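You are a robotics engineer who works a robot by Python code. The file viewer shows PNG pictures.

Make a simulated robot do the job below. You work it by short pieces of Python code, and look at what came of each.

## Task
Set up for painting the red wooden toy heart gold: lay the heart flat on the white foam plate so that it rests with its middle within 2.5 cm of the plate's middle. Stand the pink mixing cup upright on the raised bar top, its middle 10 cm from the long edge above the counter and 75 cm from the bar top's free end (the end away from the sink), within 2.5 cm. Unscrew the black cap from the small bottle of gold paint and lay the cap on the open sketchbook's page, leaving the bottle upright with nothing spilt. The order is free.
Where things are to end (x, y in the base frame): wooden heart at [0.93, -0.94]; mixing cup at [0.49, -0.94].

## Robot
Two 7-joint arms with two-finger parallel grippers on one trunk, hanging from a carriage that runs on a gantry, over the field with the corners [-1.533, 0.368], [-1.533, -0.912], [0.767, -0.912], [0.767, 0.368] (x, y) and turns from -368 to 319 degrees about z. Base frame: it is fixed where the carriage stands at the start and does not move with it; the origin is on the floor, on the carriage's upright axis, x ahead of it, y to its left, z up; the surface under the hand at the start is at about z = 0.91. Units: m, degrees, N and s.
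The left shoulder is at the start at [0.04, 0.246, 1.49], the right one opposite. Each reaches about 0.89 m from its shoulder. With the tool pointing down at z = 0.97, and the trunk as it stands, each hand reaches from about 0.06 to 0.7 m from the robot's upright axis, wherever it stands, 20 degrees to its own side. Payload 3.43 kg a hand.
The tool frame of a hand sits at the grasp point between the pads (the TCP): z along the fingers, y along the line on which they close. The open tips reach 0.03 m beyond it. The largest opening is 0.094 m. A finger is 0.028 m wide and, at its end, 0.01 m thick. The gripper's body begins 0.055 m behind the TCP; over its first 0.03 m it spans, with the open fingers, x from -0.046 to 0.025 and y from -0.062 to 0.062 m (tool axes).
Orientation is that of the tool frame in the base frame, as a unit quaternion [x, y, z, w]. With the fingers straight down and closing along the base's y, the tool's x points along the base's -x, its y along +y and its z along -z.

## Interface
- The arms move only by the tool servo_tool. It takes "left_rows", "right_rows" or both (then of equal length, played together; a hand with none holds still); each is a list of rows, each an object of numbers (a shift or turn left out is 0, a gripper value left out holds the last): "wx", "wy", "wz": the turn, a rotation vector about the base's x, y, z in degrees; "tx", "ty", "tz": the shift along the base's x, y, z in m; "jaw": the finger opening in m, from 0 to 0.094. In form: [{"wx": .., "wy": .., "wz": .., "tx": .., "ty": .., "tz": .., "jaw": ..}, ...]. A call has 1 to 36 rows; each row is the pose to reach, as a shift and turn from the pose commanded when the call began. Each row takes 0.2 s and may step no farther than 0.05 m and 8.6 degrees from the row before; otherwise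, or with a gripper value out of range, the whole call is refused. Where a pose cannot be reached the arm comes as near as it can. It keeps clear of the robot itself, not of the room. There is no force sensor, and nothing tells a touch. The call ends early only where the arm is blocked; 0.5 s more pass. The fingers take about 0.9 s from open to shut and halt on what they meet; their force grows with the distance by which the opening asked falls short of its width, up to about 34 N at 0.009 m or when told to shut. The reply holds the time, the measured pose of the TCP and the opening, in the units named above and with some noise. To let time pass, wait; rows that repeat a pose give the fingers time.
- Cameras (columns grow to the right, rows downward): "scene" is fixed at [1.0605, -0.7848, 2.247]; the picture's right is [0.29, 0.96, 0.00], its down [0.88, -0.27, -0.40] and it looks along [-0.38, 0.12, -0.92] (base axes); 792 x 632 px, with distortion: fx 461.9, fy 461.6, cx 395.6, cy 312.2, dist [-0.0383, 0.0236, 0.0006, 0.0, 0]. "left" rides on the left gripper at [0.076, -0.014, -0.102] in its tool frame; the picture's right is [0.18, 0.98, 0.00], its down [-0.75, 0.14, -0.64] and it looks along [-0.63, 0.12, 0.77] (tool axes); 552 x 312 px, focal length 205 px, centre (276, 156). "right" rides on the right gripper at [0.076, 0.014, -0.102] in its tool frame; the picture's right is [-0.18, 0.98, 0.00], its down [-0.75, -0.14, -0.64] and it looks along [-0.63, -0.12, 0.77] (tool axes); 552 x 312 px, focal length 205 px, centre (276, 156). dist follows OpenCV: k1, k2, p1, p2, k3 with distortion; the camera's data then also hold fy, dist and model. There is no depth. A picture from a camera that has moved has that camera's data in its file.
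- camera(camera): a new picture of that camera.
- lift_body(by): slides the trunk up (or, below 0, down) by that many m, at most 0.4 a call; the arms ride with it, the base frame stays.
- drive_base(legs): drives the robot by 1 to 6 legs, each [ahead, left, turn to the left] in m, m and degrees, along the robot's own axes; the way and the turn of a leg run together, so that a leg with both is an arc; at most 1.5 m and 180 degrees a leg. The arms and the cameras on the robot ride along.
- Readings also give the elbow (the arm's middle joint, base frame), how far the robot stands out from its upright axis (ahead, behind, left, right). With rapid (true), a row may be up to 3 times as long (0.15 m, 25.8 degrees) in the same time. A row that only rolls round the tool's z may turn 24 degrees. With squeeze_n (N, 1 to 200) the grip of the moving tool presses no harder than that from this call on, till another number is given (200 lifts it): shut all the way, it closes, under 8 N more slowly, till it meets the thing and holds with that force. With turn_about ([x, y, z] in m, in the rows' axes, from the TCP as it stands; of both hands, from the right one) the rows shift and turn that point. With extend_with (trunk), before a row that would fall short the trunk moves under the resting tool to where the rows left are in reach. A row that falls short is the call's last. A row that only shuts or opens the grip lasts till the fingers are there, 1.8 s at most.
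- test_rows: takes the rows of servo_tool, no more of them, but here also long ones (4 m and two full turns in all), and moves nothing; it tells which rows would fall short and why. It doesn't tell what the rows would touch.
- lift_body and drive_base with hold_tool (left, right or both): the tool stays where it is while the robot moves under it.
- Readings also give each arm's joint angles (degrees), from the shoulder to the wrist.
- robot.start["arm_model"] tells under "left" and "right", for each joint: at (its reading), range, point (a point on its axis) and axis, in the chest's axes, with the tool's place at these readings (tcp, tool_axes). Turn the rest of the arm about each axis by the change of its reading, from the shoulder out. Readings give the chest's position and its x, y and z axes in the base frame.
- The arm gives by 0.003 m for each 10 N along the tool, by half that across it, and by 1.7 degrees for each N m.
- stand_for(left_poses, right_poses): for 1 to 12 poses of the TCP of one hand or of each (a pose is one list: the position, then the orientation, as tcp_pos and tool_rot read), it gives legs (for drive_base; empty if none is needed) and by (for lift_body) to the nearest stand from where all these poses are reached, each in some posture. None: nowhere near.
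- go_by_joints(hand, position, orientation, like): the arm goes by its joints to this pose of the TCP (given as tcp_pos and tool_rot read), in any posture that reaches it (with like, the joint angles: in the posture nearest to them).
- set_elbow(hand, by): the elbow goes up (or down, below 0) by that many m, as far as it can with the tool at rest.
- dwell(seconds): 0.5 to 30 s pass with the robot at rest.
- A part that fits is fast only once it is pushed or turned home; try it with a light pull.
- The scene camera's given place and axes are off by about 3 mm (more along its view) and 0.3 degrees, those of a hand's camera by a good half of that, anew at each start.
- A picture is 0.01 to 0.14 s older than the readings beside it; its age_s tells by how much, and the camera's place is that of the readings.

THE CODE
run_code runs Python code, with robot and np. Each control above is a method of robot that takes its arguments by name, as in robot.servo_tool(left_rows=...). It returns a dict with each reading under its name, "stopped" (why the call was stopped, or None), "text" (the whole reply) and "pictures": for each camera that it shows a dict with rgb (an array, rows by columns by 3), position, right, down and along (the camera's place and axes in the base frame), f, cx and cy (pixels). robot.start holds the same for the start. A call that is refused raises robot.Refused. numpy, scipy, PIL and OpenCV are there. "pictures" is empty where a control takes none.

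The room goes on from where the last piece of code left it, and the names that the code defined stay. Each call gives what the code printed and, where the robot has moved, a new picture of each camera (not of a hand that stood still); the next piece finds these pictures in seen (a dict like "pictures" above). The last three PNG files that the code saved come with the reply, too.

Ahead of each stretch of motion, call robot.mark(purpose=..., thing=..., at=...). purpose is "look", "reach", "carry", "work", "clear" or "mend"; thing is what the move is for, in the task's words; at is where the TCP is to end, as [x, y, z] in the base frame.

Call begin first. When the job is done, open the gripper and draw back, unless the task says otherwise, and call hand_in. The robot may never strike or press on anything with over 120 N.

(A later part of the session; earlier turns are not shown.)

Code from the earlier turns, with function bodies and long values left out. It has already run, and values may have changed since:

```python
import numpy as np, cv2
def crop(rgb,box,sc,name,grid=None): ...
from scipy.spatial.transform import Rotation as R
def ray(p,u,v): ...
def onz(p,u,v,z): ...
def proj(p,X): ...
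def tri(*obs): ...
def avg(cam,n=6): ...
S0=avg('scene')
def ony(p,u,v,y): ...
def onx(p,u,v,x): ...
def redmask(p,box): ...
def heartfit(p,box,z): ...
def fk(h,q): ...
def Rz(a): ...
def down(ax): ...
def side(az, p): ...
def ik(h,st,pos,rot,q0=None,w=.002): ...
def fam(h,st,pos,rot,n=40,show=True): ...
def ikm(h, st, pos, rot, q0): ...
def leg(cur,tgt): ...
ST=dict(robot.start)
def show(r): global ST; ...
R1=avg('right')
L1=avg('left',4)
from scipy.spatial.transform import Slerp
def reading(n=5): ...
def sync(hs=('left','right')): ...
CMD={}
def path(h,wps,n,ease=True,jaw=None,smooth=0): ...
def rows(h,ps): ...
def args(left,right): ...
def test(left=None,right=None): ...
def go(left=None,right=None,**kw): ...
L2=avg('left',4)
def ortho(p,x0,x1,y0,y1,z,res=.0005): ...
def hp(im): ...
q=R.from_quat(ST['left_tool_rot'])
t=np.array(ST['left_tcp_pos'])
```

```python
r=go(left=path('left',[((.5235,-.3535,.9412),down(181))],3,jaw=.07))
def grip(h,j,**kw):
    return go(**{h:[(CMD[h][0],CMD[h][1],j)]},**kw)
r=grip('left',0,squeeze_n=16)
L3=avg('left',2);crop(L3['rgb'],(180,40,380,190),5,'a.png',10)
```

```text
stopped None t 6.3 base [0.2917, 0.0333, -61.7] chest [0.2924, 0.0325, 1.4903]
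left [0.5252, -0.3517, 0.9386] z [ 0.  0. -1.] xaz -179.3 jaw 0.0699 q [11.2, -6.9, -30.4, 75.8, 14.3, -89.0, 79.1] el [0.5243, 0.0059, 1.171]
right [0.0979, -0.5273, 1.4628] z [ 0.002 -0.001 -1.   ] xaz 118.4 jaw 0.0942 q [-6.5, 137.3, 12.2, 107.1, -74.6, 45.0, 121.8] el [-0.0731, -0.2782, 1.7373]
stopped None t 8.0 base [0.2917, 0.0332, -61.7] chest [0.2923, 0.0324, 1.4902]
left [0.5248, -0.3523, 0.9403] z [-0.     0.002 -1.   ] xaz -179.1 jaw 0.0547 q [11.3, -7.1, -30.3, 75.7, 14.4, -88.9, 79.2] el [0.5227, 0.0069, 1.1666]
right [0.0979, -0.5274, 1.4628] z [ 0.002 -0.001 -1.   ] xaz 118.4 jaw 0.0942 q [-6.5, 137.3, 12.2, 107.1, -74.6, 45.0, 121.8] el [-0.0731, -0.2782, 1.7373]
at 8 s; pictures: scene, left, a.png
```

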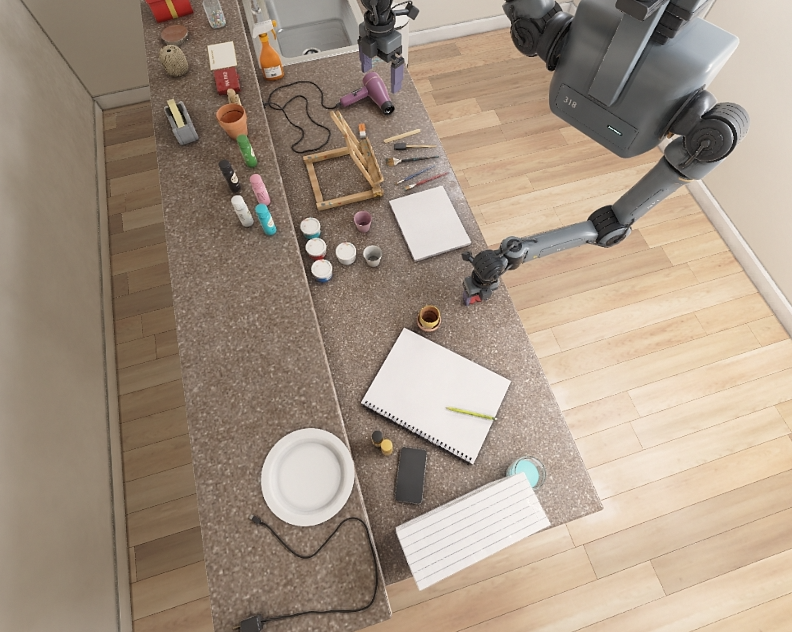

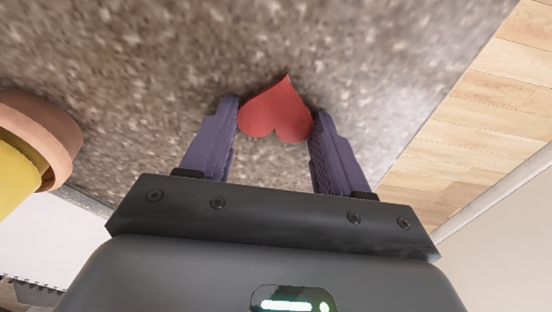

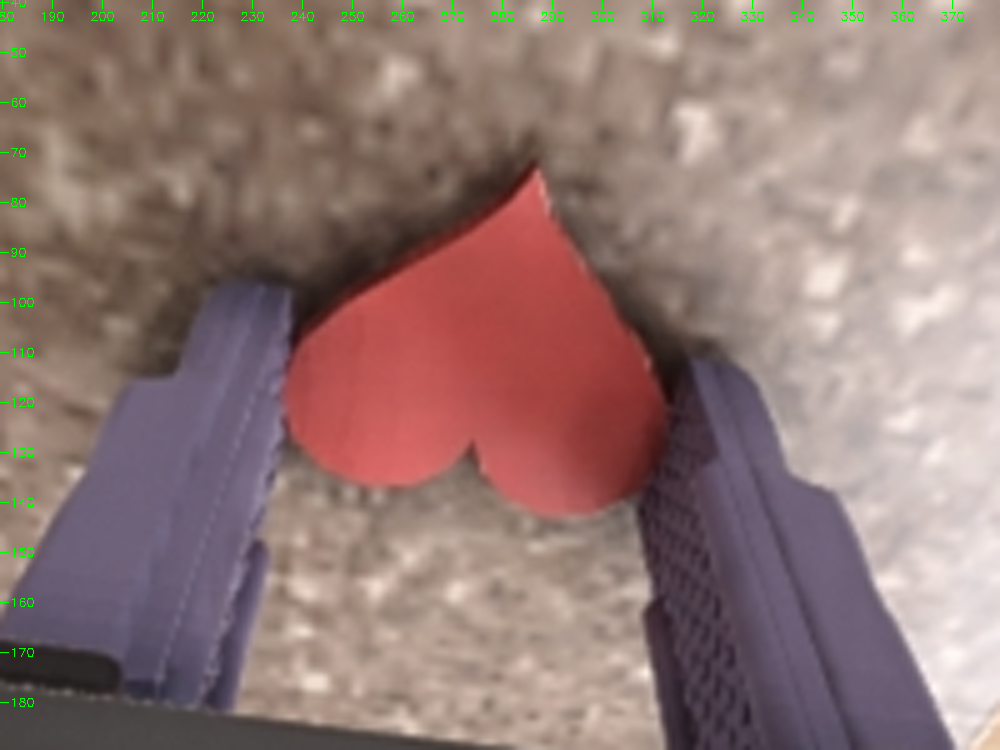

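```python
def stand():
    c=ST['chest position'];return (c[0],c[1],ST['robot x, y, heading'][2],c[2])
Bst=(.59,-.35,-77,1.54)
def asif(st,pos,rot):
    s=stand();T=Rz(s[2]-st[2])
    return T.apply(np.array(pos)-[st[0],st[1],st[3]])+[s[0],s[1],s[3]],T*rot
pl,ql=asif(Bst,(.93,-.935,1.255),down(100));print(pl)
ps=path('left',[((.5235,-.3535,.975),down(181)),((.68,-.42,1.08),down(145)),(pl,ql)],14,smooth=1)
t=robot.test_rows(**args(ps,None))['text'];print(t)
if 'every row' in t:
    robot.mark(purpose='carry',thing='red wooden heart',at=[.935,-.945,1.216])
    r=go(left=ps)
q0=np.array(ST['right_joint angles']);s=stand()
for zz in(1.06,1.12):
  qr=ikm('right',s,(.16,-.62,zz),down(240),[77,58,-97,76,-71,-2,-12]);print(qr)
  for t in np.linspace(0,1,11):
    p,M,pts=fk('right',q0+(qr[0]-q0)*t);B=Rz(s[2]);c=np.array([s[0],s[1],s[3]])
    print(round(t,1),(B.apply(p)+c).round(2),'wrist',(B.apply(pts[5])+c).round(2),'elbow',(B.apply(pts[3])+c).round(2),B.apply(M[:,2]).round(2))
```

```text
[ 0.77461526 -0.44214925  1.2052    ]
left hand would fall short: row 13, 14 (row 13: the arm would meet the robot's body; short by 0.011 m and 2.0 degrees; another posture of the arm reaches the last pose; with extend_with the robot looks for a place from which the rows are in reach)
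(array([  80,   53, -105,   76,  -66,    0,   -8]), 0.0, array([-0.02, -0.44,  1.44]), 18)
0.0 [ 0.1  -0.53  1.46] wrist [ 0.1  -0.53  1.65] elbow [-0.08 -0.28  1.74] [ 0. -0. -1.]
0.1 [ 0.03 -0.55  1.44] wrist [ 0.01 -0.54  1.63] elbow [-0.13 -0.26  1.7 ] [ 0.11 -0.05 -0.99]
0.2 [-0.02 -0.56  1.4 ] wrist [-0.06 -0.55  1.59] elbow [-0.17 -0.26  1.66] [ 0.2  -0.07 -0.98]
0.3 [-0.05 -0.57  1.34] wrist [-0.1  -0.55  1.53] elbow [-0.19 -0.26  1.61] [ 0.27 -0.07 -0.96]
0.4 [-0.05 -0.57  1.28] wrist [-0.12 -0.56  1.46] elbow [-0.2  -0.27  1.56] [ 0.33 -0.04 -0.94]
0.5 [-0.03 -0.57  1.21] wrist [-0.1  -0.57  1.39] elbow [-0.2  -0.29  1.51] [ 0.36  0.   -0.93]
0.6 [ 0.   -0.57  1.15] wrist [-0.06 -0.58  1.33] elbow [-0.18 -0.32  1.47] [ 0.36  0.05 -0.93]
0.7 [ 0.05 -0.57  1.11] wrist [-0.01 -0.59  1.29] elbow [-0.15 -0.35  1.44] [ 0.33  0.1  -0.94]
0.8 [ 0.1  -0.58  1.08] wrist [ 0.05 -0.6   1.26] elbow [-0.11 -0.38  1.43] [ 0.25  0.12 -0.96]
0.9 [ 0.14 -0.59  1.06] wrist [ 0.11 -0.61  1.25] elbow [-0.07 -0.41  1.43] [ 0.14  0.09 -0.99]
1.0 [ 0.17 -0.62  1.06] wrist [ 0.16 -0.62  1.25] elbow [-0.02 -0.44  1.44] [ 0.01  0.   -1.  ]
(array([  92,   55, -113,   82,  -69,    4,   -4]), 0.0, array([-0.03, -0.43,  1.49]), 15)
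0.0 [ 0.1  -0.53  1.46] wrist [ 0.1  -0.53  1.65] elbow [-0.08 -0.28  1.74] [ 0. -0. -1.]
0.1 [ 0.03 -0.55  1.45] wrist [ 0.01 -0.54  1.63] elbow [-0.13 -0.26  1.71] [ 0.11 -0.04 -0.99]
0.2 [-0.02 -0.55  1.4 ] wrist [-0.06 -0.54  1.59] elbow [-0.17 -0.25  1.66] [ 0.2  -0.06 -0.98]
0.3 [-0.05 -0.56  1.35] wrist [-0.1  -0.54  1.53] elbow [-0.19 -0.25  1.61] [ 0.29 -0.06 -0.96]
0.4 [-0.05 -0.56  1.28] wrist [-0.11 -0.55  1.46] elbow [-0.21 -0.26  1.56] [ 0.35 -0.02 -0.94]
0.5 [-0.02 -0.56  1.22] wrist [-0.09 -0.56  1.4 ] elbow [-0.2  -0.29  1.51] [ 0.39  0.03 -0.92]
0.6 [ 0.02 -0.56  1.17] wrist [-0.05 -0.58  1.35] elbow [-0.18 -0.32  1.48] [ 0.39  0.08 -0.92]
0.7 [ 0.07 -0.56  1.14] wrist [ 0.   -0.59  1.31] elbow [-0.15 -0.35  1.46] [ 0.35  0.13 -0.93]
0.8 [ 0.11 -0.57  1.12] wrist [ 0.06 -0.6   1.3 ] elbow [-0.12 -0.38  1.45] [ 0.27  0.14 -0.95]
0.9 [ 0.14 -0.59  1.11] wrist [ 0.12 -0.61  1.29] elbow [-0.08 -0.41  1.46] [ 0.15  0.1  -0.98]
1.0 [ 0.16 -0.62  1.12] wrist [ 0.16 -0.62  1.31] elbow [-0.03 -0.44  1.49] [-0. -0. -1.]
at 8 s; pictures: scene
```

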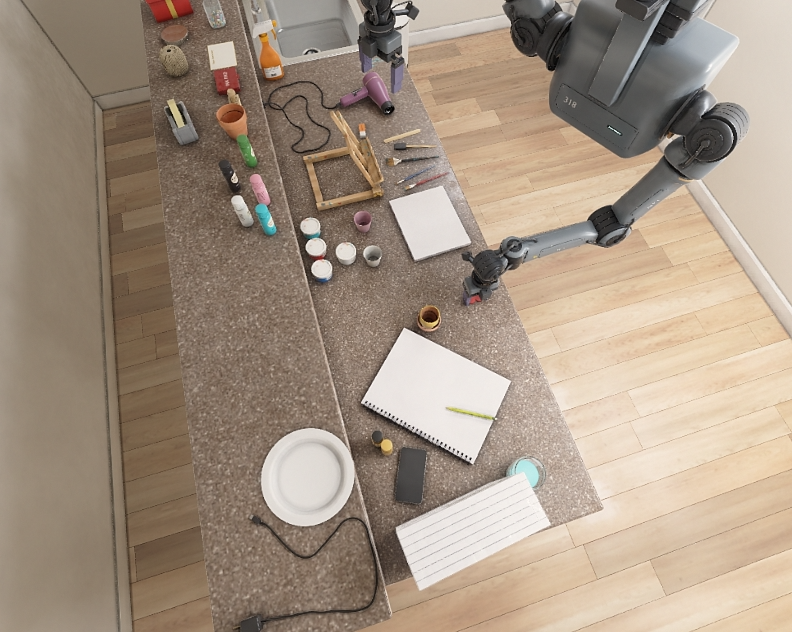

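```python
def seg(p,a,b):
    a,b=np.array(a),np.array(b);t=np.clip((p-a)@(b-a)/((b-a)@(b-a)),0,1);return np.linalg.norm(p-a-t*(b-a))
EAS=[((-.07,-.64,1.215),(-.07,-.55,.95)),((.025,-.615,1.13),(.035,-.54,.93)),((.025,-.615,1.13),(-.17,-.615,1.13))]
q0=np.array(ST['right_joint angles']);s=stand();B=Rz(s[2]);c=np.array([s[0],s[1],s[3]])
for tgt in[(.16,-.62,1.25),(.18,-.61,1.22),(.2,-.6,1.2),(.18,-.61,1.28)]:
  qr=ikm('right',s,tgt,down(200),[110,56,-125,82,-71,12,30]);print(tgt,qr)
  dm=9;dev=0;tr=[]
  for t in np.linspace(0,1,21):
    p,M,pts=fk('right',q0+(qr[0]-q0)*t);tip=B.apply(p+.03*M[:,2])+c;tr.append(tip)
    dm=min(dm,min(seg(tip,*e) for e in EAS));dev=max(dev,seg(B.apply(p)+c,ST['right_tcp_pos'],tgt))
  print('   min tip dist',round(dm,3),'dev',round(dev,3),np.array(tr)[[4,8,10,12,14,16]].round(2).tolist())
for a in (20,35):
  pl,ql=asif(Bst,(.93,-.935,1.255),down(a))
  ps=path('left',[((.5235,-.3535,.975),down(181)),((.6,-.385,1.03),down(120)),((.7,-.42,1.1),down(70)),(pl,ql)],21,smooth=1);test(left=ps)
pl,ql=asif(Bst,(.93,-.935,1.255),down(166))
ps=path('left',[((.5235,-.3535,.975),down(181)),((.68,-.42,1.08),down(181)),(pl,ql)],11,smooth=1);test(left=ps)
```

```text
(0.16, -0.62, 1.25) (array([ 121,   53, -133,   90,  -73,   18,   41]), 0.0, array([-0.04, -0.42,  1.59]), 11)
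   min tip dist 0.12 dev 0.164 [[-0.02, -0.54, 1.38], [-0.0, -0.53, 1.27], [0.04, -0.53, 1.23], [0.1, -0.54, 1.19], [0.14, -0.54, 1.18], [0.17, -0.55, 1.17]]
(0.18, -0.61, 1.22) (array([ 116,   52, -131,   91,  -70,   15,   45]), 0.0, array([-0.03, -0.43,  1.57]), 14)
   min tip dist 0.114 dev 0.166 [[-0.01, -0.54, 1.38], [0.0, -0.54, 1.26], [0.05, -0.53, 1.21], [0.1, -0.53, 1.18], [0.15, -0.54, 1.16], [0.18, -0.55, 1.15]]
(0.2, -0.6, 1.2) (array([ 113,   50, -130,   92,  -68,   14,   48]), 0.0, array([-0.01, -0.43,  1.56]), 16)
   min tip dist 0.117 dev 0.167 [[-0.01, -0.54, 1.37], [0.01, -0.53, 1.26], [0.06, -0.53, 1.21], [0.11, -0.53, 1.17], [0.16, -0.53, 1.15], [0.2, -0.54, 1.14]]
(0.18, -0.61, 1.28) (array([ 125,   51, -134,   92,  -74,   21,   44]), 0.0, array([-0.03, -0.42,  1.61]), 10)
   min tip dist 0.139 dev 0.164 [[-0.01, -0.53, 1.38], [0.01, -0.53, 1.28], [0.06, -0.53, 1.23], [0.12, -0.53, 1.21], [0.16, -0.53, 1.2], [0.19, -0.54, 1.2]]
left hand would fall short: row 13, 14, 15, 16, 17, 18, 19, 20, 21 (row 13: the arm would meet the robot's body; short by 0.015 m and 6.0 degrees; another posture of the arm reaches the last pose; with extend_with the robot looks for a place from which the rows are in reach)
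left hand would fall short: row 14, 15, 16, 17, 18, 19, 20, 21 (row 14: the arm would meet the robot's body; short by 0.009 m and 3.0 degrees; another posture of the arm reaches the last pose; with extend_with the robot looks for a place from which the rows are in reach)
every row is in reach
at 8 s; pictures: scene
```

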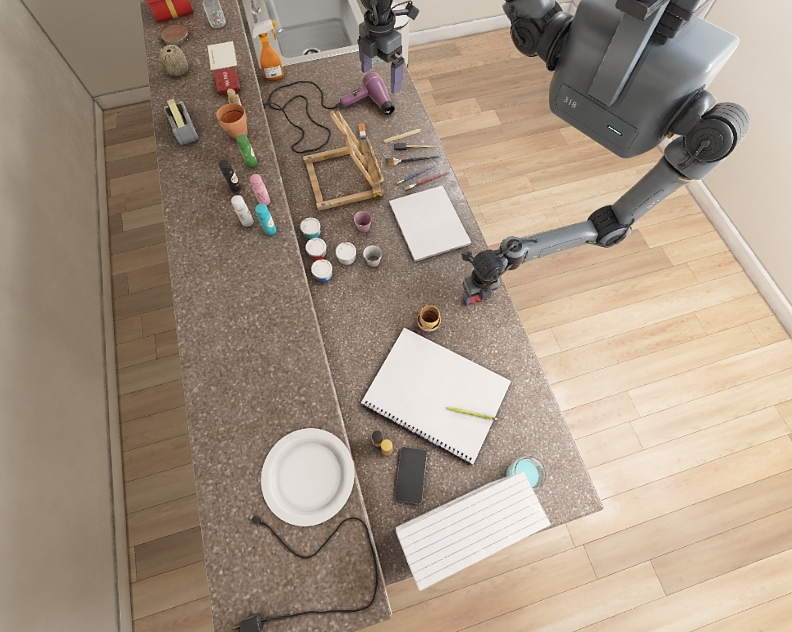

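```python
for st in [(.66,-.41,-62,1.54),(.66,-.37,-72,1.54),(.62,-.42,-62,1.54),(.69,-.36,-72,1.54)]:
    print(st)
    print(' L plate',ikm('left',st,(.935,-.945,1.215),down(180),[49,-3,-5,58,7,-107,79]))
    print(' L plate up',ikm('left',st,(.93,-.935,1.255),down(180),[49,-3,-5,58,7,-107,79]))
    print(' R dest',ikm('right',st,(.49,-.942,1.26),down(200),[102,26,-123,74,-67,18,40]))
    print(' R bottle',ikm('right',st,(.863,-.776,1.005),down(200),[63,47,-97,57,-57,-1,40]))
    print(' R unscrew',ikm('right',st,(.80,-.68,1.07),down(120),[63,47,-97,57,-57,-1,140]))
    for az in(-90,-110,-130):print(' L side',az,ikm('left',st,(.84,-.74,.955),side(az,20),[19,15,-73,75,-3,0,155]))
```

```text
(0.66, -0.41, -62, 1.54)
 L plate (array([  44,  -16,  -25,   61,   24, -108,   68]), 0.0, array([ 0.92, -0.6 ,  1.33]), 7)
 L plate up (array([  45,  -15,  -26,   67,   20, -115,   72]), 0.0, array([ 0.92, -0.6 ,  1.33]), 0)
 R dest (array([ 124,   71, -133,  118,  -76,    4,   52]), 0.0, array([ 0.24, -0.82,  1.6 ]), 8)
 R bottle (array([ 60,   6, -97,  70, -70, -25,  70]), 0.0, array([ 0.6 , -0.82,  1.37]), 14)
 R unscrew (array([ 57,  14, -92, 102, -84, -33, 172]), 0.055, array([ 0.55, -0.83,  1.35]), 0)
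 L side -90 (array([-23, -10, -10,  81, -16,   6, 158]), 0.0, array([ 0.79, -0.27,  1.22]), 13)
 L side -110 (array([-16,  -4,  -4,  77, -39,  -2, 156]), 0.0, array([ 0.84, -0.28,  1.21]), 16)
 L side -130 (array([ -5,   3,  -7,  68, -57,  -4, 157]), 0.0, array([ 0.91, -0.33,  1.2 ]), 15)
(0.66, -0.37, -72, 1.54)
 L plate (array([  45,  -10,  -17,   63,   16, -108,   75]), 0.0, array([ 0.92, -0.59,  1.32]), 7)
 L plate up (array([  45,   -9,  -16,   69,   12, -115,   79]), 0.0, array([ 0.92, -0.59,  1.32]), 0)
 R dest (array([ 116,   49, -130,  101,  -67,   12,   46]), 0.0, array([ 0.28, -0.77,  1.63]), 17)
 R bottle (array([ 55,  -7, -83,  48, -72, -32,  46]), 0.0, array([ 0.59, -0.72,  1.35]), 12)
 R unscrew (array([  71,    3, -107,   92,  -73,  -20,  167]), 0.0, array([ 0.55, -0.78,  1.42]), 5)
 L side -90 (array([-22, -12,  -5,  81, -12,   7, 160]), 0.0, array([ 0.81, -0.26,  1.22]), 11)
 L side -110 (array([-16,  -7,   3,  78, -37,  -1, 157]), 0.0, array([ 0.85, -0.28,  1.21]), 15)
 L side -130 (array([ -6,   3,   1,  69, -55,  -3, 158]), 0.0, array([ 0.92, -0.32,  1.2 ]), 14)
(0.62, -0.42, -62, 1.54)
 L plate (array([  44,  -13,  -22,   63,   20, -109,   68]), 0.0, array([ 0.9 , -0.6 ,  1.32]), 6)
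 L plate up (array([  42,  -14,  -16,   71,    1, -115,   82]), 0.003, array([ 0.89, -0.6 ,  1.32]), 0)
 R dest (array([ 122,   64, -132,  119,  -72,    5,   59]), 0.0, array([ 0.23, -0.85,  1.61]), 12)
 R bottle (array([ 54,  -1, -85,  59, -74, -33,  61]), 0.0, array([ 0.59, -0.79,  1.34]), 10)
 R unscrew (array([ 58,   7, -92,  94, -84, -31, 172]), 0.048, array([ 0.55, -0.83,  1.36]), 0)
 L side -90 (array([-23,  -9,  -3,  82, -23,   4, 158]), 0.0, array([ 0.76, -0.28,  1.22]), 14)
 L side -110 (array([-15,  -4,   3,  77, -46,  -3, 156]), 0.0, array([ 0.81, -0.3 ,  1.21]), 16)
 L side -130 (array([ -3,   7,  -5,  66, -60,  -1, 159]), 0.0, array([ 0.89, -0.33,  1.2 ]), 13)
(0.69, -0.36, -72, 1.54)
 L plate (array([  47,  -12,  -20,   58,   24, -107,   71]), 0.0, array([ 0.94, -0.59,  1.34]), 8)
 L plate up (array([  46,  -12,  -20,   65,   16, -114,   79]), 0.0, array([ 0.94, -0.59,  1.33]), 1)
 R dest (array([ 116,   52, -131,   99,  -68,   12,   41]), 0.0, array([ 0.29, -0.75,  1.62]), 16)
 R bottle (array([ 57,  -1, -88,  56, -72, -29,  50]), 0.0, array([ 0.59, -0.73,  1.36]), 12)
 R unscrew (array([  72,    8, -107,   97,  -72,  -20,  167]), 0.0, array([ 0.55, -0.78,  1.42]), 5)
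 L side -90 (array([-21, -13,  -9,  79,  -7,   8, 160]), 0.0, array([ 0.83, -0.26,  1.22]), 10)
 L side -110 (array([-16,  -8,  -2,  77, -32,  -1, 157]), 0.0, array([ 0.87, -0.28,  1.21]), 15)
 L side -130 (array([ -6,   0,  -2,  69, -52,  -4, 157]), 0.001, array([ 0.93, -0.32,  1.2 ]), 15)
at 8 s; pictures: none, as the robot has not moved
```

```python
Bst=(.69,-.36,-72,1.543)
def tilt(az,deg): # swing the finger tips toward azimuth az
    return R.from_rotvec(np.radians(deg)*np.array([np.sin(np.radians(az)),-np.cos(np.radians(az)),0]))
pl,ql=asif(Bst,(.932,-.94,1.265),tilt(-90,5)*down(175));print(pl,ql.apply([0,0,1]))
ps=path('left',[((.5235,-.3535,.98),down(181)),((.63,-.42,1.08),down(182)),(pl,ql)],11,smooth=1)
t=robot.test_rows(**args(ps,None))['text'];print(t)
if 'every row' in t:
    robot.mark(purpose='carry',thing='red wooden heart',at=[.935,-.945,1.216])
    r=go(left=ps)
```

```text
[ 0.63410546 -0.49498319  1.2122    ] [ 0.01558364 -0.08575123 -0.9961947 ]
every row is in reach
stopped None t 10.7 base [0.2917, 0.0332, -61.7] chest [0.2923, 0.0325, 1.4902]
left [0.6344, -0.4942, 1.2124] z [ 0.016 -0.085 -0.996] xaz -174.9 jaw 0.0547 q [44.6, -11.3, -18.8, 69.9, 14.7, -111.0, 74.6] el [0.5852, -0.1449, 1.2757]
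right [0.0978, -0.5273, 1.4627] z [ 0.002 -0.001 -1.   ] xaz 118.4 jaw 0.0942 q [-6.5, 137.3, 12.2, 107.1, -74.6, 45.0, 121.8] el [-0.0731, -0.2782, 1.7373]
at 11 s; pictures: scene, left
```

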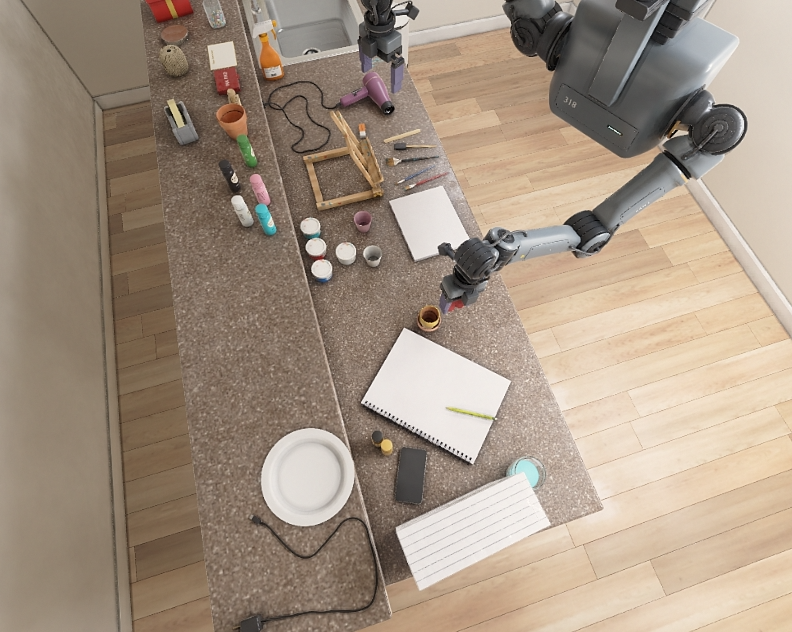

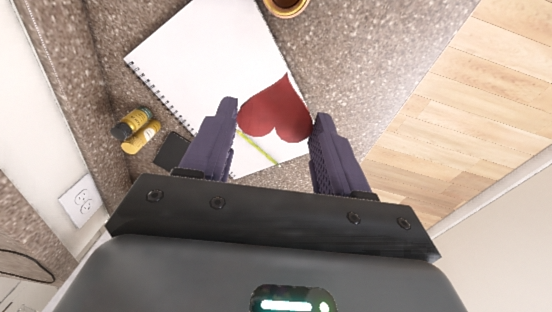

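```python
L4=avg('left',6)
s=stand();qr=ikm('right',s,(.19,-.605,1.295),down(205),[125,51,-134,92,-74,21,44]);print(qr)
robot.mark(purpose='reach',thing='pink mixing cup',at=[.153,-.625,.95])
r=robot.go_by_joints(hand='right',position=[.19,-.605,1.295],orientation=list(down(205).as_quat()),like=[float(v) for v in qr[0]]);show(r);sync(['right'])
crop(L4['rgb'],(100,95,175,165),13,'a.png',5)
```

```text
(array([ 127,   49, -135,   93,  -74,   23,   41]), 0.0, array([-0.02, -0.41,  1.62]), 10)
stopped None t 16.1 base [0.2917, 0.0332, -61.7] chest [0.2934, 0.0319, 1.4912]
left [0.6347, -0.4941, 1.2121] z [ 0.016 -0.085 -0.996] xaz -174.9 jaw 0.0547 q [44.2, -11.5, -18.1, 70.0, 12.7, -110.7, 76.0] el [0.5814, -0.1437, 1.2774]
right [0.1895, -0.6052, 1.2958] z [-0.001 -0.004 -1.   ] xaz -154.9 jaw 0.0942 q [125.9, 50.3, -132.4, 92.9, -75.5, 21.1, 40.3] el [-0.0262, -0.4162, 1.6083]
at 16 s; pictures: scene, right, a.png
```

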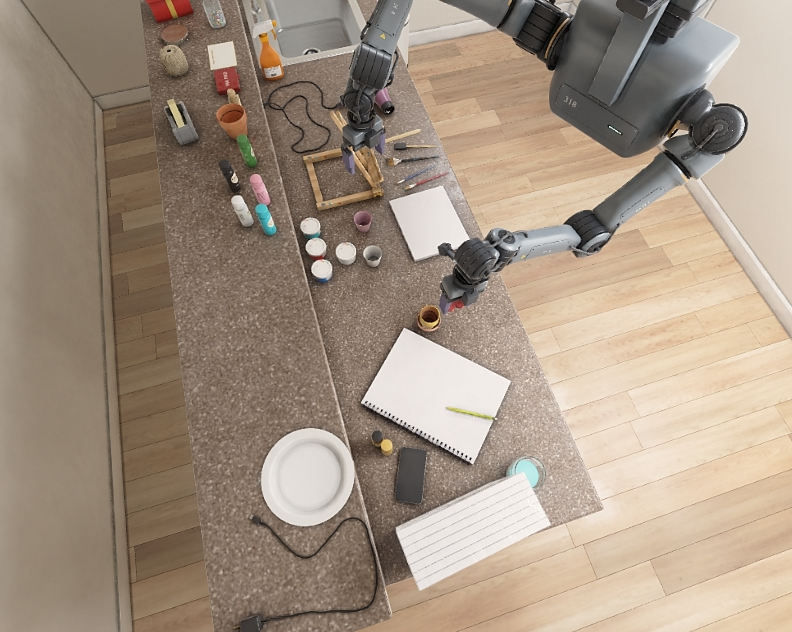

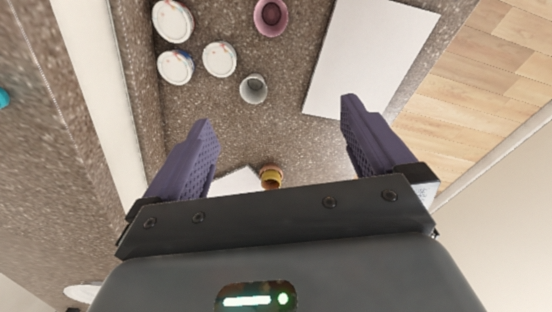

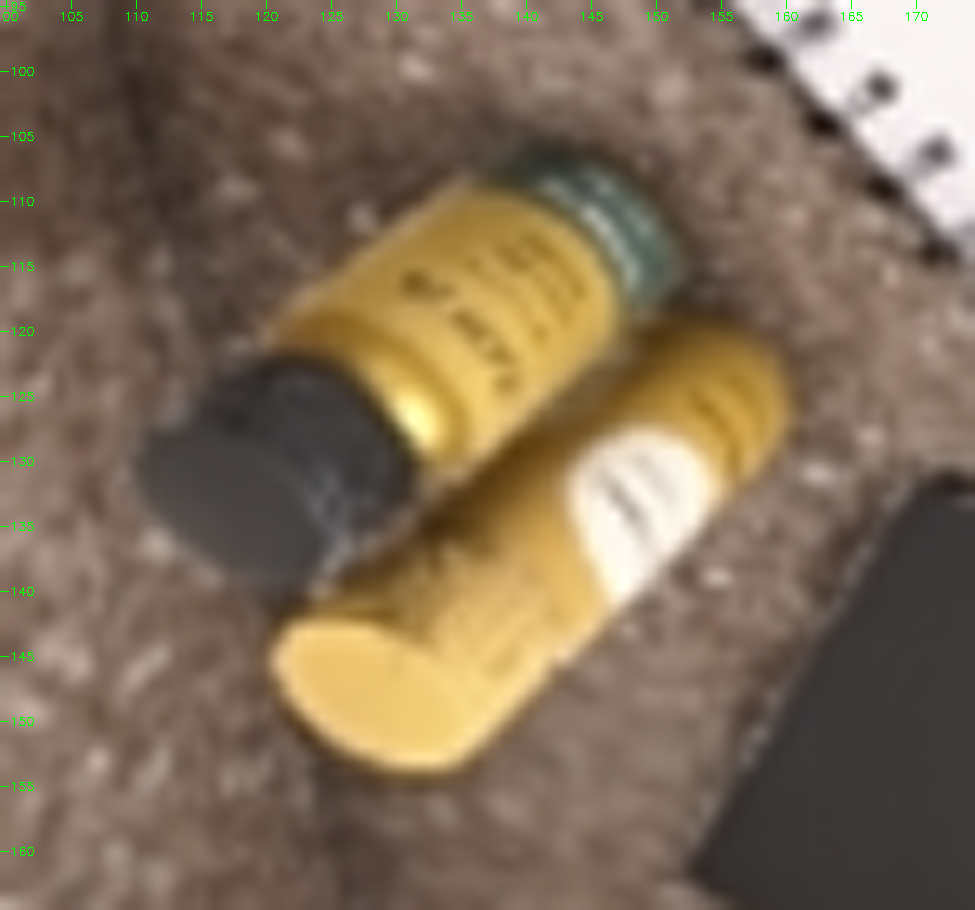

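```python
R2=avg('right',3)
print(tri((S0,362,217.7),(R1,283.6,68.7),(R2,270.5,17)))
ps=path('right',[((.17,-.62,1.14),down(235)),((.153,-.625,1.04),down(240)),((.153,-.625,1.005),down(240))],9,smooth=1,jaw=.088)
t=robot.test_rows(**args(None,ps))['text'];print(t)
if 'every row' in t:
    r=go(right=ps);R3=avg('right',4);crop(R3['rgb'],(190,10,370,170),5,'a.png',10)
```

```text
(array([ 0.1552, -0.6247,  0.9571]), [0.0027, 0.0027, 0.0035])
every row is in reach
stopped None t 18.4 base [0.2917, 0.0332, -61.7] chest [0.2934, 0.0324, 1.4905]
left [0.6346, -0.4944, 1.2123] z [ 0.016 -0.085 -0.996] xaz -174.9 jaw 0.0547 q [44.4, -11.5, -18.1, 70.1, 12.7, -110.9, 76.0] el [0.5846, -0.1445, 1.2768]
right [0.1524, -0.6264, 1.0021] z [ 0.     0.007 -1.   ] xaz -120.0 jaw 0.088 q [82.4, 47.0, -123.3, 69.1, -51.7, 8.2, -5.2] el [0.0097, -0.4451, 1.4404]
at 18 s; pictures: scene, right, a.png
```

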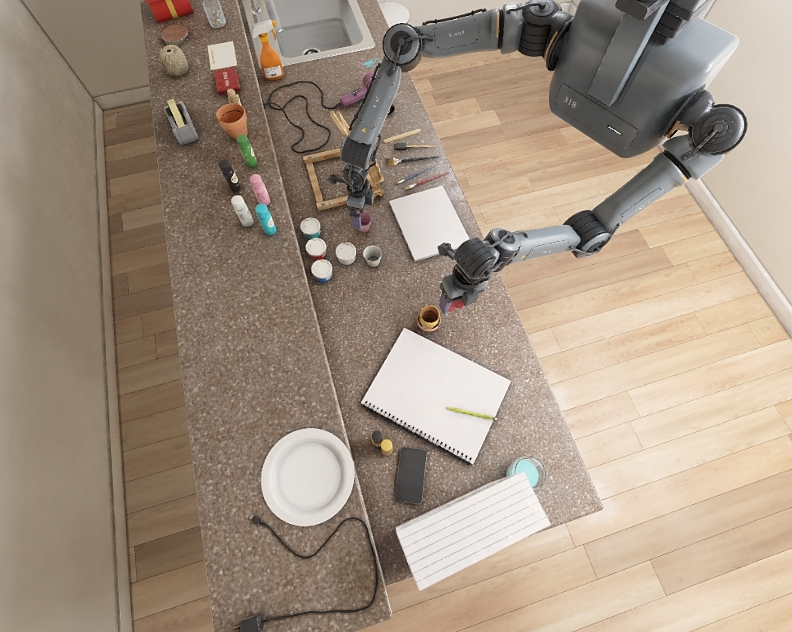

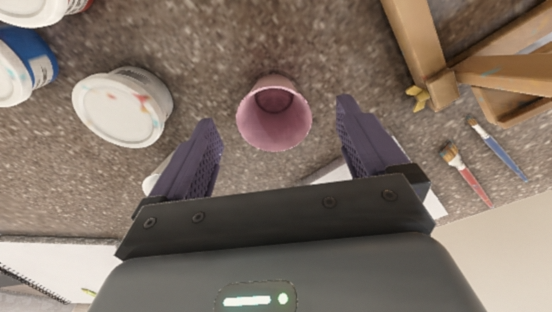

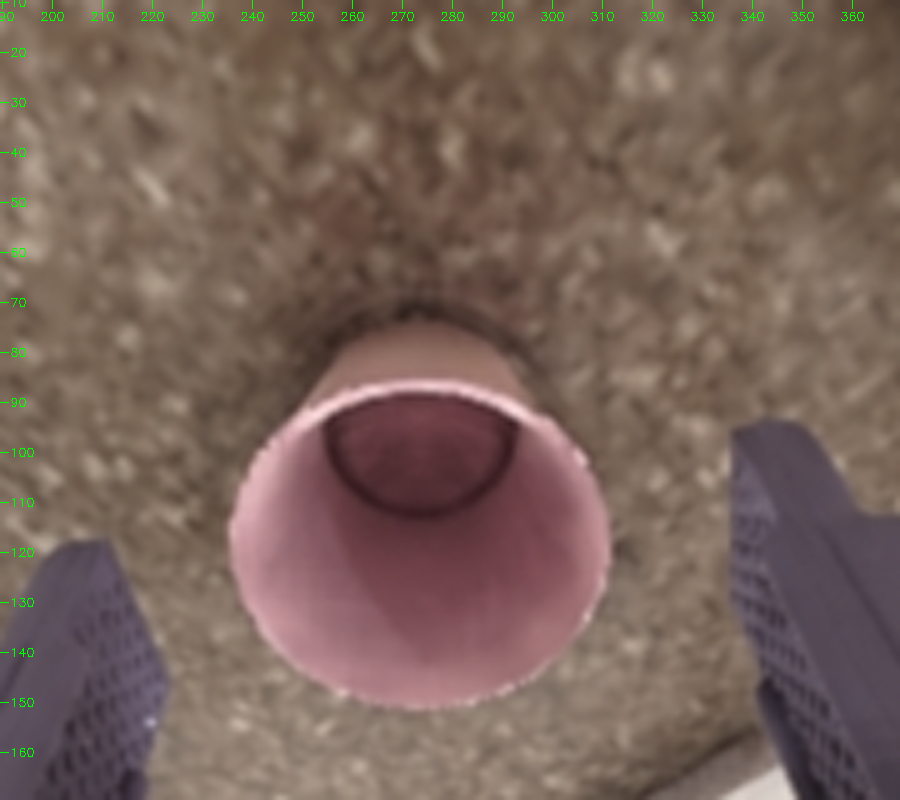

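```python
def circ(p,uv,z):
    W=np.array([onz(p,u,v,z)[:2] for u,v in uv]);A_=np.c_[2*W,np.ones(len(W))];x=np.linalg.lstsq(A_,(W**2).sum(1),rcond=None)[0]
    rad=np.sqrt(x[2]+x[:2]@x[:2]);return x[:2].round(4),round(2*rad,4),round(np.std(np.linalg.norm(W-x[:2],axis=1)),5)
rim=[(235.5,117),(311.3,118),(273,85.7),(274,151),(246,140),(301,140),(246,96),(301,96)]
for z in(.95,.955,.96):print(z,circ(R3,rim,z))
print(circ(R3,[(255,96),(293,95),(273.5,112.5),(260,107),(287,107)],.913))
```

```text
0.95 (array([ 0.1618, -0.6169]), np.float64(0.0641), np.float64(0.00029))
0.955 (array([ 0.1598, -0.6192]), np.float64(0.062), np.float64(0.00028))
0.96 (array([ 0.1578, -0.6214]), np.float64(0.0599), np.float64(0.00027))
(array([ 0.1566, -0.6228]), np.float64(0.0371), np.float64(0.00021))
at 18 s; pictures: none, as the robot has not moved
```

```python
r=go(right=path('right',[((.1572,-.622,.985),down(240)),((.1572,-.622,.957),down(240))],4,jaw=.082))
r=grip('right',0,squeeze_n=10)
R4=avg('right',3);crop(R4['rgb'],(180,50,380,210),5,'a.png',10)
```

```text
stopped None t 19.6 base [0.2917, 0.0332, -61.7] chest [0.2935, 0.0325, 1.4905]
left [0.6347, -0.4942, 1.2122] z [ 0.016 -0.085 -0.996] xaz -174.9 jaw 0.0547 q [44.4, -11.5, -18.1, 70.1, 12.7, -110.9, 76.0] el [0.5846, -0.1445, 1.2768]
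right [0.1584, -0.6217, 0.9573] z [ 0.002  0.008 -1.   ] xaz -119.9 jaw 0.0821 q [76.0, 42.6, -122.9, 62.1, -47.4, 9.2, -5.7] el [0.0315, -0.4441, 1.411]
stopped None t 21.7 base [0.2917, 0.0332, -61.7] chest [0.2935, 0.0325, 1.4905]
left [0.6347, -0.4942, 1.2122] z [ 0.016 -0.085 -0.996] xaz -174.9 jaw 0.0547 q [44.4, -11.5, -18.1, 70.1, 12.7, -110.9, 76.0] el [0.5846, -0.1445, 1.2768]
right [0.1584, -0.6218, 0.9573] z [ 0.001  0.005 -1.   ] xaz -119.9 jaw 0.0591 q [76.0, 42.7, -122.8, 62.1, -47.4, 9.1, -5.7] el [0.0315, -0.4441, 1.411]
at 22 s; pictures: scene, right, a.png
```

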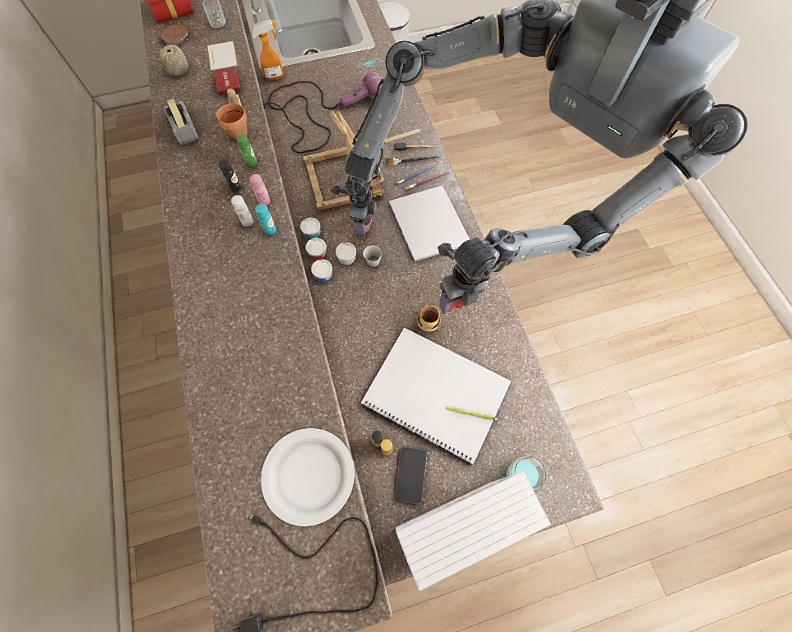

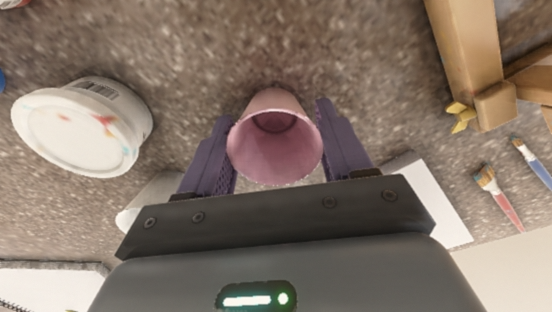

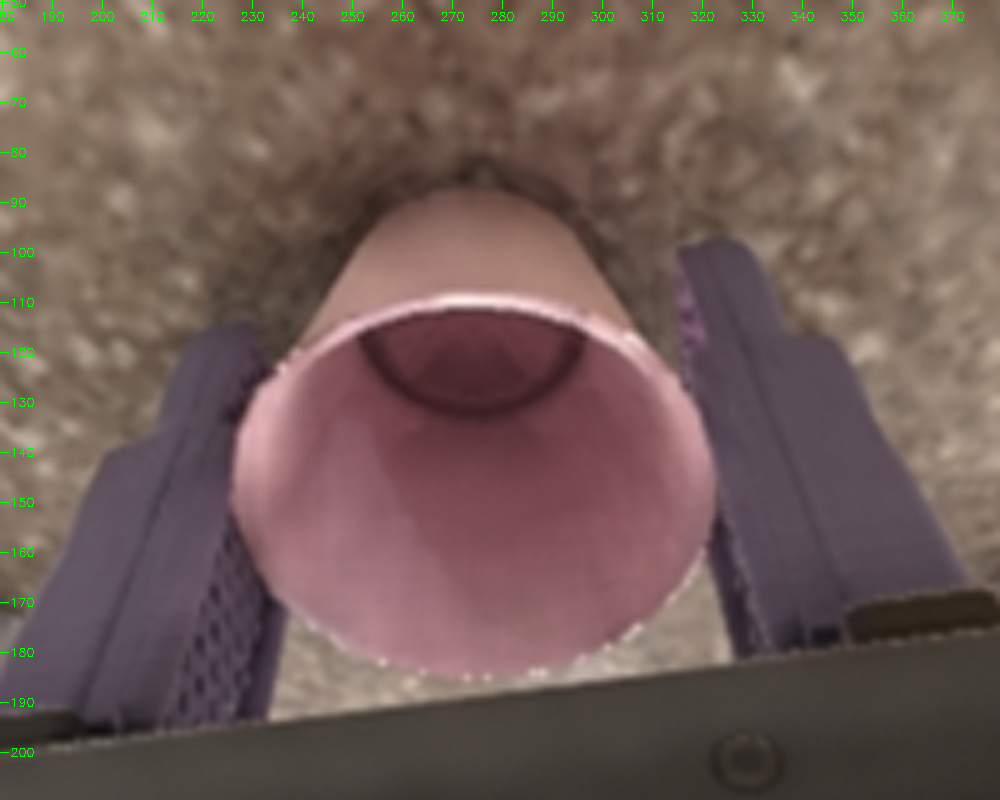

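```python
pr,qr=asif(Bst,(.49,-.935,1.275),down(220));print(pr)
ps=path('right',[((.1572,-.622,1.04),down(240)),(pr,qr)],9,smooth=1)
t=robot.test_rows(**args(None,ps))['text'];print(t)
if 'every row' in t:
    robot.mark(purpose='carry',thing='pink mixing cup',at=[.49,-.941,1.229])
    r=go(right=ps)
    r=robot.lift_body(by=.052);show(r);print(r['trunk travel left (down, up)']);sync()
```

```text
[ 0.19953427 -0.56899434  1.2225    ]
every row is in reach
stopped None t 24.0 base [0.2917, 0.0332, -61.7] chest [0.2935, 0.0326, 1.4908]
left [0.6346, -0.4941, 1.2121] z [ 0.016 -0.085 -0.996] xaz -174.9 jaw 0.0547 q [44.3, -11.5, -18.1, 70.0, 12.7, -110.9, 76.0] el [0.5846, -0.1445, 1.2768]
right [0.198, -0.5701, 1.2207] z [ 0.002  0.005 -1.   ] xaz -129.8 jaw 0.0588 q [110.5, 55.9, -119.4, 99.2, -76.2, 9.6, 19.5] el [-0.0414, -0.4256, 1.5488]
stopped None t 25.2 base [0.2917, 0.0332, -61.7] chest [0.2921, 0.0313, 1.5428]
left [0.6344, -0.4938, 1.2636] z [ 0.016 -0.085 -0.996] xaz -174.9 jaw 0.0547 q [44.1, -11.5, -17.7, 70.2, 11.7, -110.8, 76.7] el [0.5792, -0.1439, 1.3249]
right [0.1987, -0.5705, 1.2731] z [ 0.001  0.007 -1.   ] xaz -129.6 jaw 0.0588 q [110.8, 55.8, -119.8, 99.1, -76.0, 9.8, 19.4] el [-0.0384, -0.4243, 1.6048]
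[-0.775, 0.006]
at 25 s; pictures: scene, right, left
```

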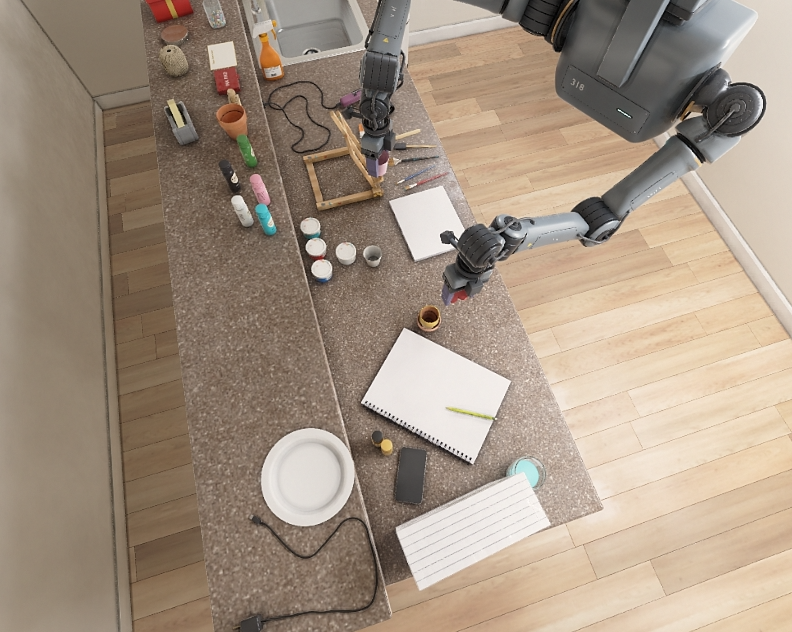

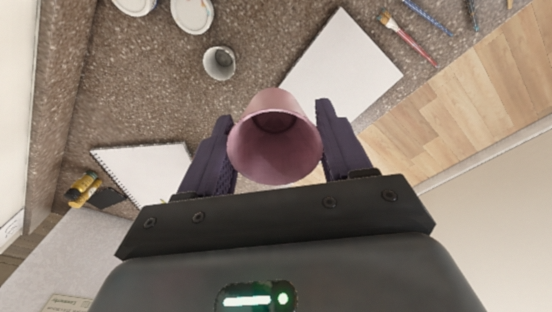

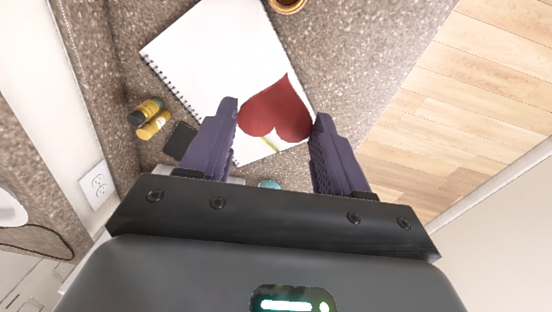

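```python
L5=avg('left',4)
sp=[(261,479),(354,474),(310,427.5),(304,525.5),(275,442),(341,441),(340,509),(274,512)]
rp=[(489.5,234),(475,227),(450,231),(440,236),(460,252),(475,247)]
for z in(1.19,1.2,1.21,1.22):
    c,d,e=circ(S0,sp,z);print(z,c,d,e,[round(np.linalg.norm(onz(R1,u,v,z)[:2]-c)-d/2,3) for u,v in rp])
crop(L5['rgb'],(0,150,120,280),7,'a.png',10)
robot.mark(purpose='carry',thing='pink mixing cup and red wooden heart',at=[.49,-.941,1.229])
lg=leg((.2917,.0332,-61.7),(.688,-.357,-72));print(lg)
```

```text
1.19 [ 0.9295 -0.9458] 0.2026 0.00108 [np.float64(0.004), np.float64(-0.001), np.float64(-0.005), np.float64(-0.013), np.float64(0.003), np.float64(0.005)]
1.2 [ 0.9307 -0.9442] 0.2007 0.00107 [np.float64(-0.002), np.float64(0.016), np.float64(0.02), np.float64(0.012), np.float64(-0.025), np.float64(-0.021)]
1.21 [ 0.9319 -0.9427] 0.1987 0.00106 [np.float64(0.0), np.float64(0.035), np.float64(0.045), np.float64(0.037), np.float64(-0.053), np.float64(-0.045)]
1.22 [ 0.9332 -0.9412] 0.1968 0.00105 [np.float64(0.009), np.float64(0.057), np.float64(0.07), np.float64(0.062), np.float64(-0.078), np.float64(-0.062)]
[0.5152754204278606, 0.2112707081940011, -10.299999999999997]
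at 25 s; pictures: a.png
```

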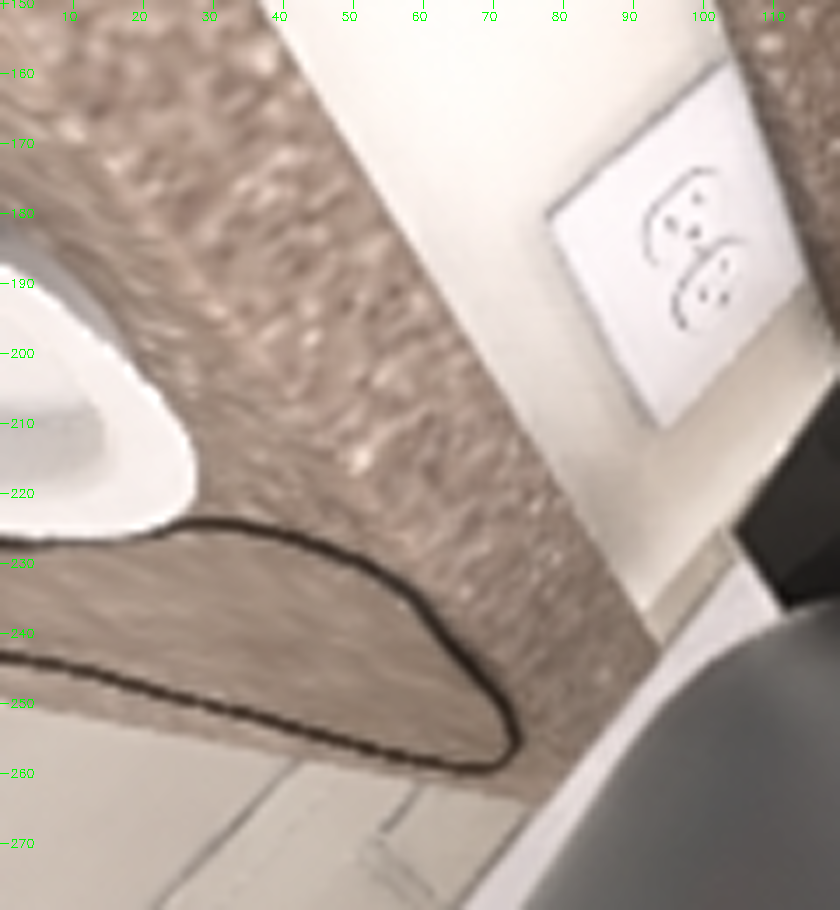

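```python
r=robot.drive_base(legs=[lg]);show(r);sync()
S5=avg('scene',3);R5=avg('right',5);L6=avg('left',5)
```

```text
stopped None t 30.0 base [0.6858, -0.3603, -71.5] chest [0.6895, -0.3618, 1.5427]
left [0.9334, -0.9401, 1.2648] z [ 0.    -0.086 -0.996] xaz 174.9 jaw 0.0547 q [44.3, -11.6, -17.7, 70.1, 11.7, -110.8, 76.7] el [0.9424, -0.5845, 1.326]
right [0.4895, -0.9378, 1.2736] z [ 0.004  0.006 -1.   ] xaz -139.8 jaw 0.0298 q [110.8, 55.9, -119.8, 99.1, -76.0, 9.8, 19.3] el [0.2801, -0.7547, 1.6022]
at 31 s; pictures: scene, right, left
```

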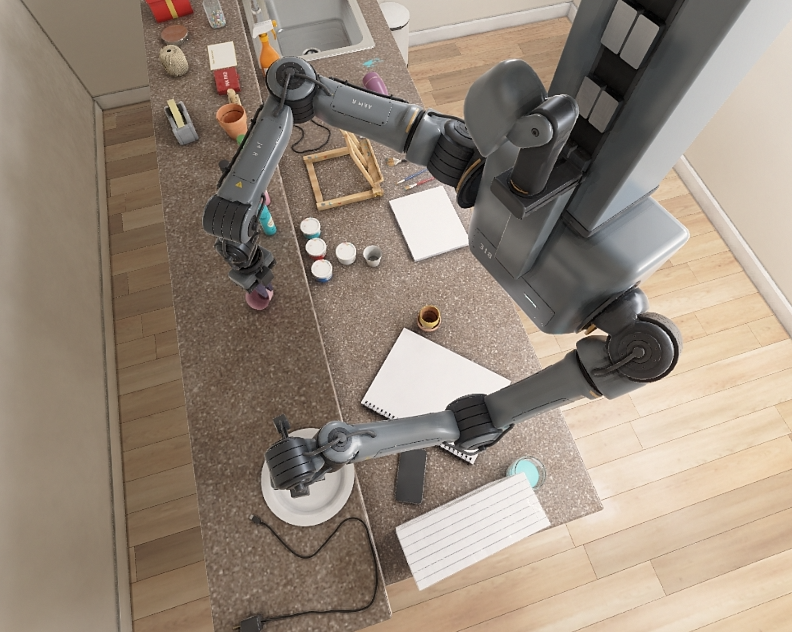

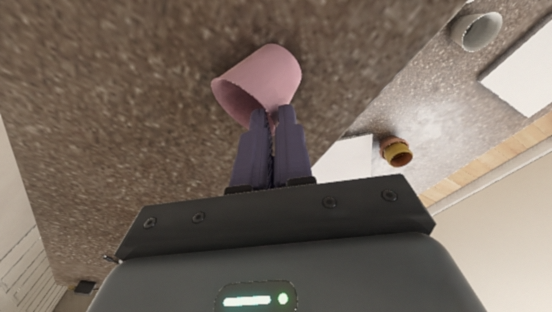

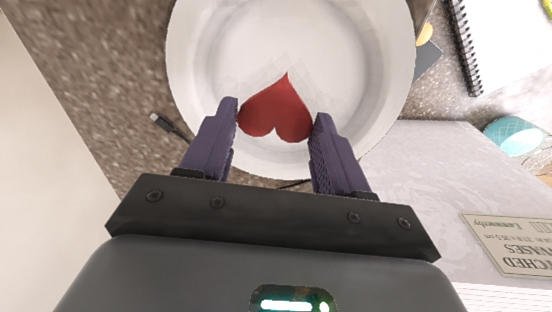

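```python
S6=avg('scene',4);R6=avg('right',4)
crop(R6['rgb'],(180,20,360,180),5,'a.png',10)
crop(S6['rgb'],(225,255,295,325),12,'b.png',10)
crop(R5['rgb'],(180,20,360,180),5,'c.png',10)
print(r['text'])
```

```text
time_s: 30.0
left_tcp_pos: [0.9334, -0.9401, 1.2648]
left_tool_rot: [0.045, 0.998, -0.043, 0.002]
left_opening: 0.0547
left_joint angles: [44.3, -11.6, -17.7, 70.1, 11.7, -110.8, 76.7]
left_elbow: [0.9424, -0.5845, 1.326]
right_tcp_pos: [0.4895, -0.9378, 1.2736]
right_tool_rot: [-0.344, 0.939, 0.002, 0.003]
right_opening: 0.0298
right_joint angles: [110.8, 55.9, -119.8, 99.1, -76.0, 9.8, 19.3]
right_elbow: [0.2801, -0.7547, 1.6022]
trunk travel left (down, up): [-0.776, 0.005]
robot x, y, heading: [0.6858, -0.3603, -71.5]
stands out: [0.675, 0.094, 0.314, 0.592]
chest position: [0.6895, -0.3618, 1.5427]
chest axes: [[0.3123, -0.95, 0.0], [0.95, 0.3123, 0.0], [0.0, 0.0, 1.0]]
at 31 s; pictures: a.png, b.png, c.png
```

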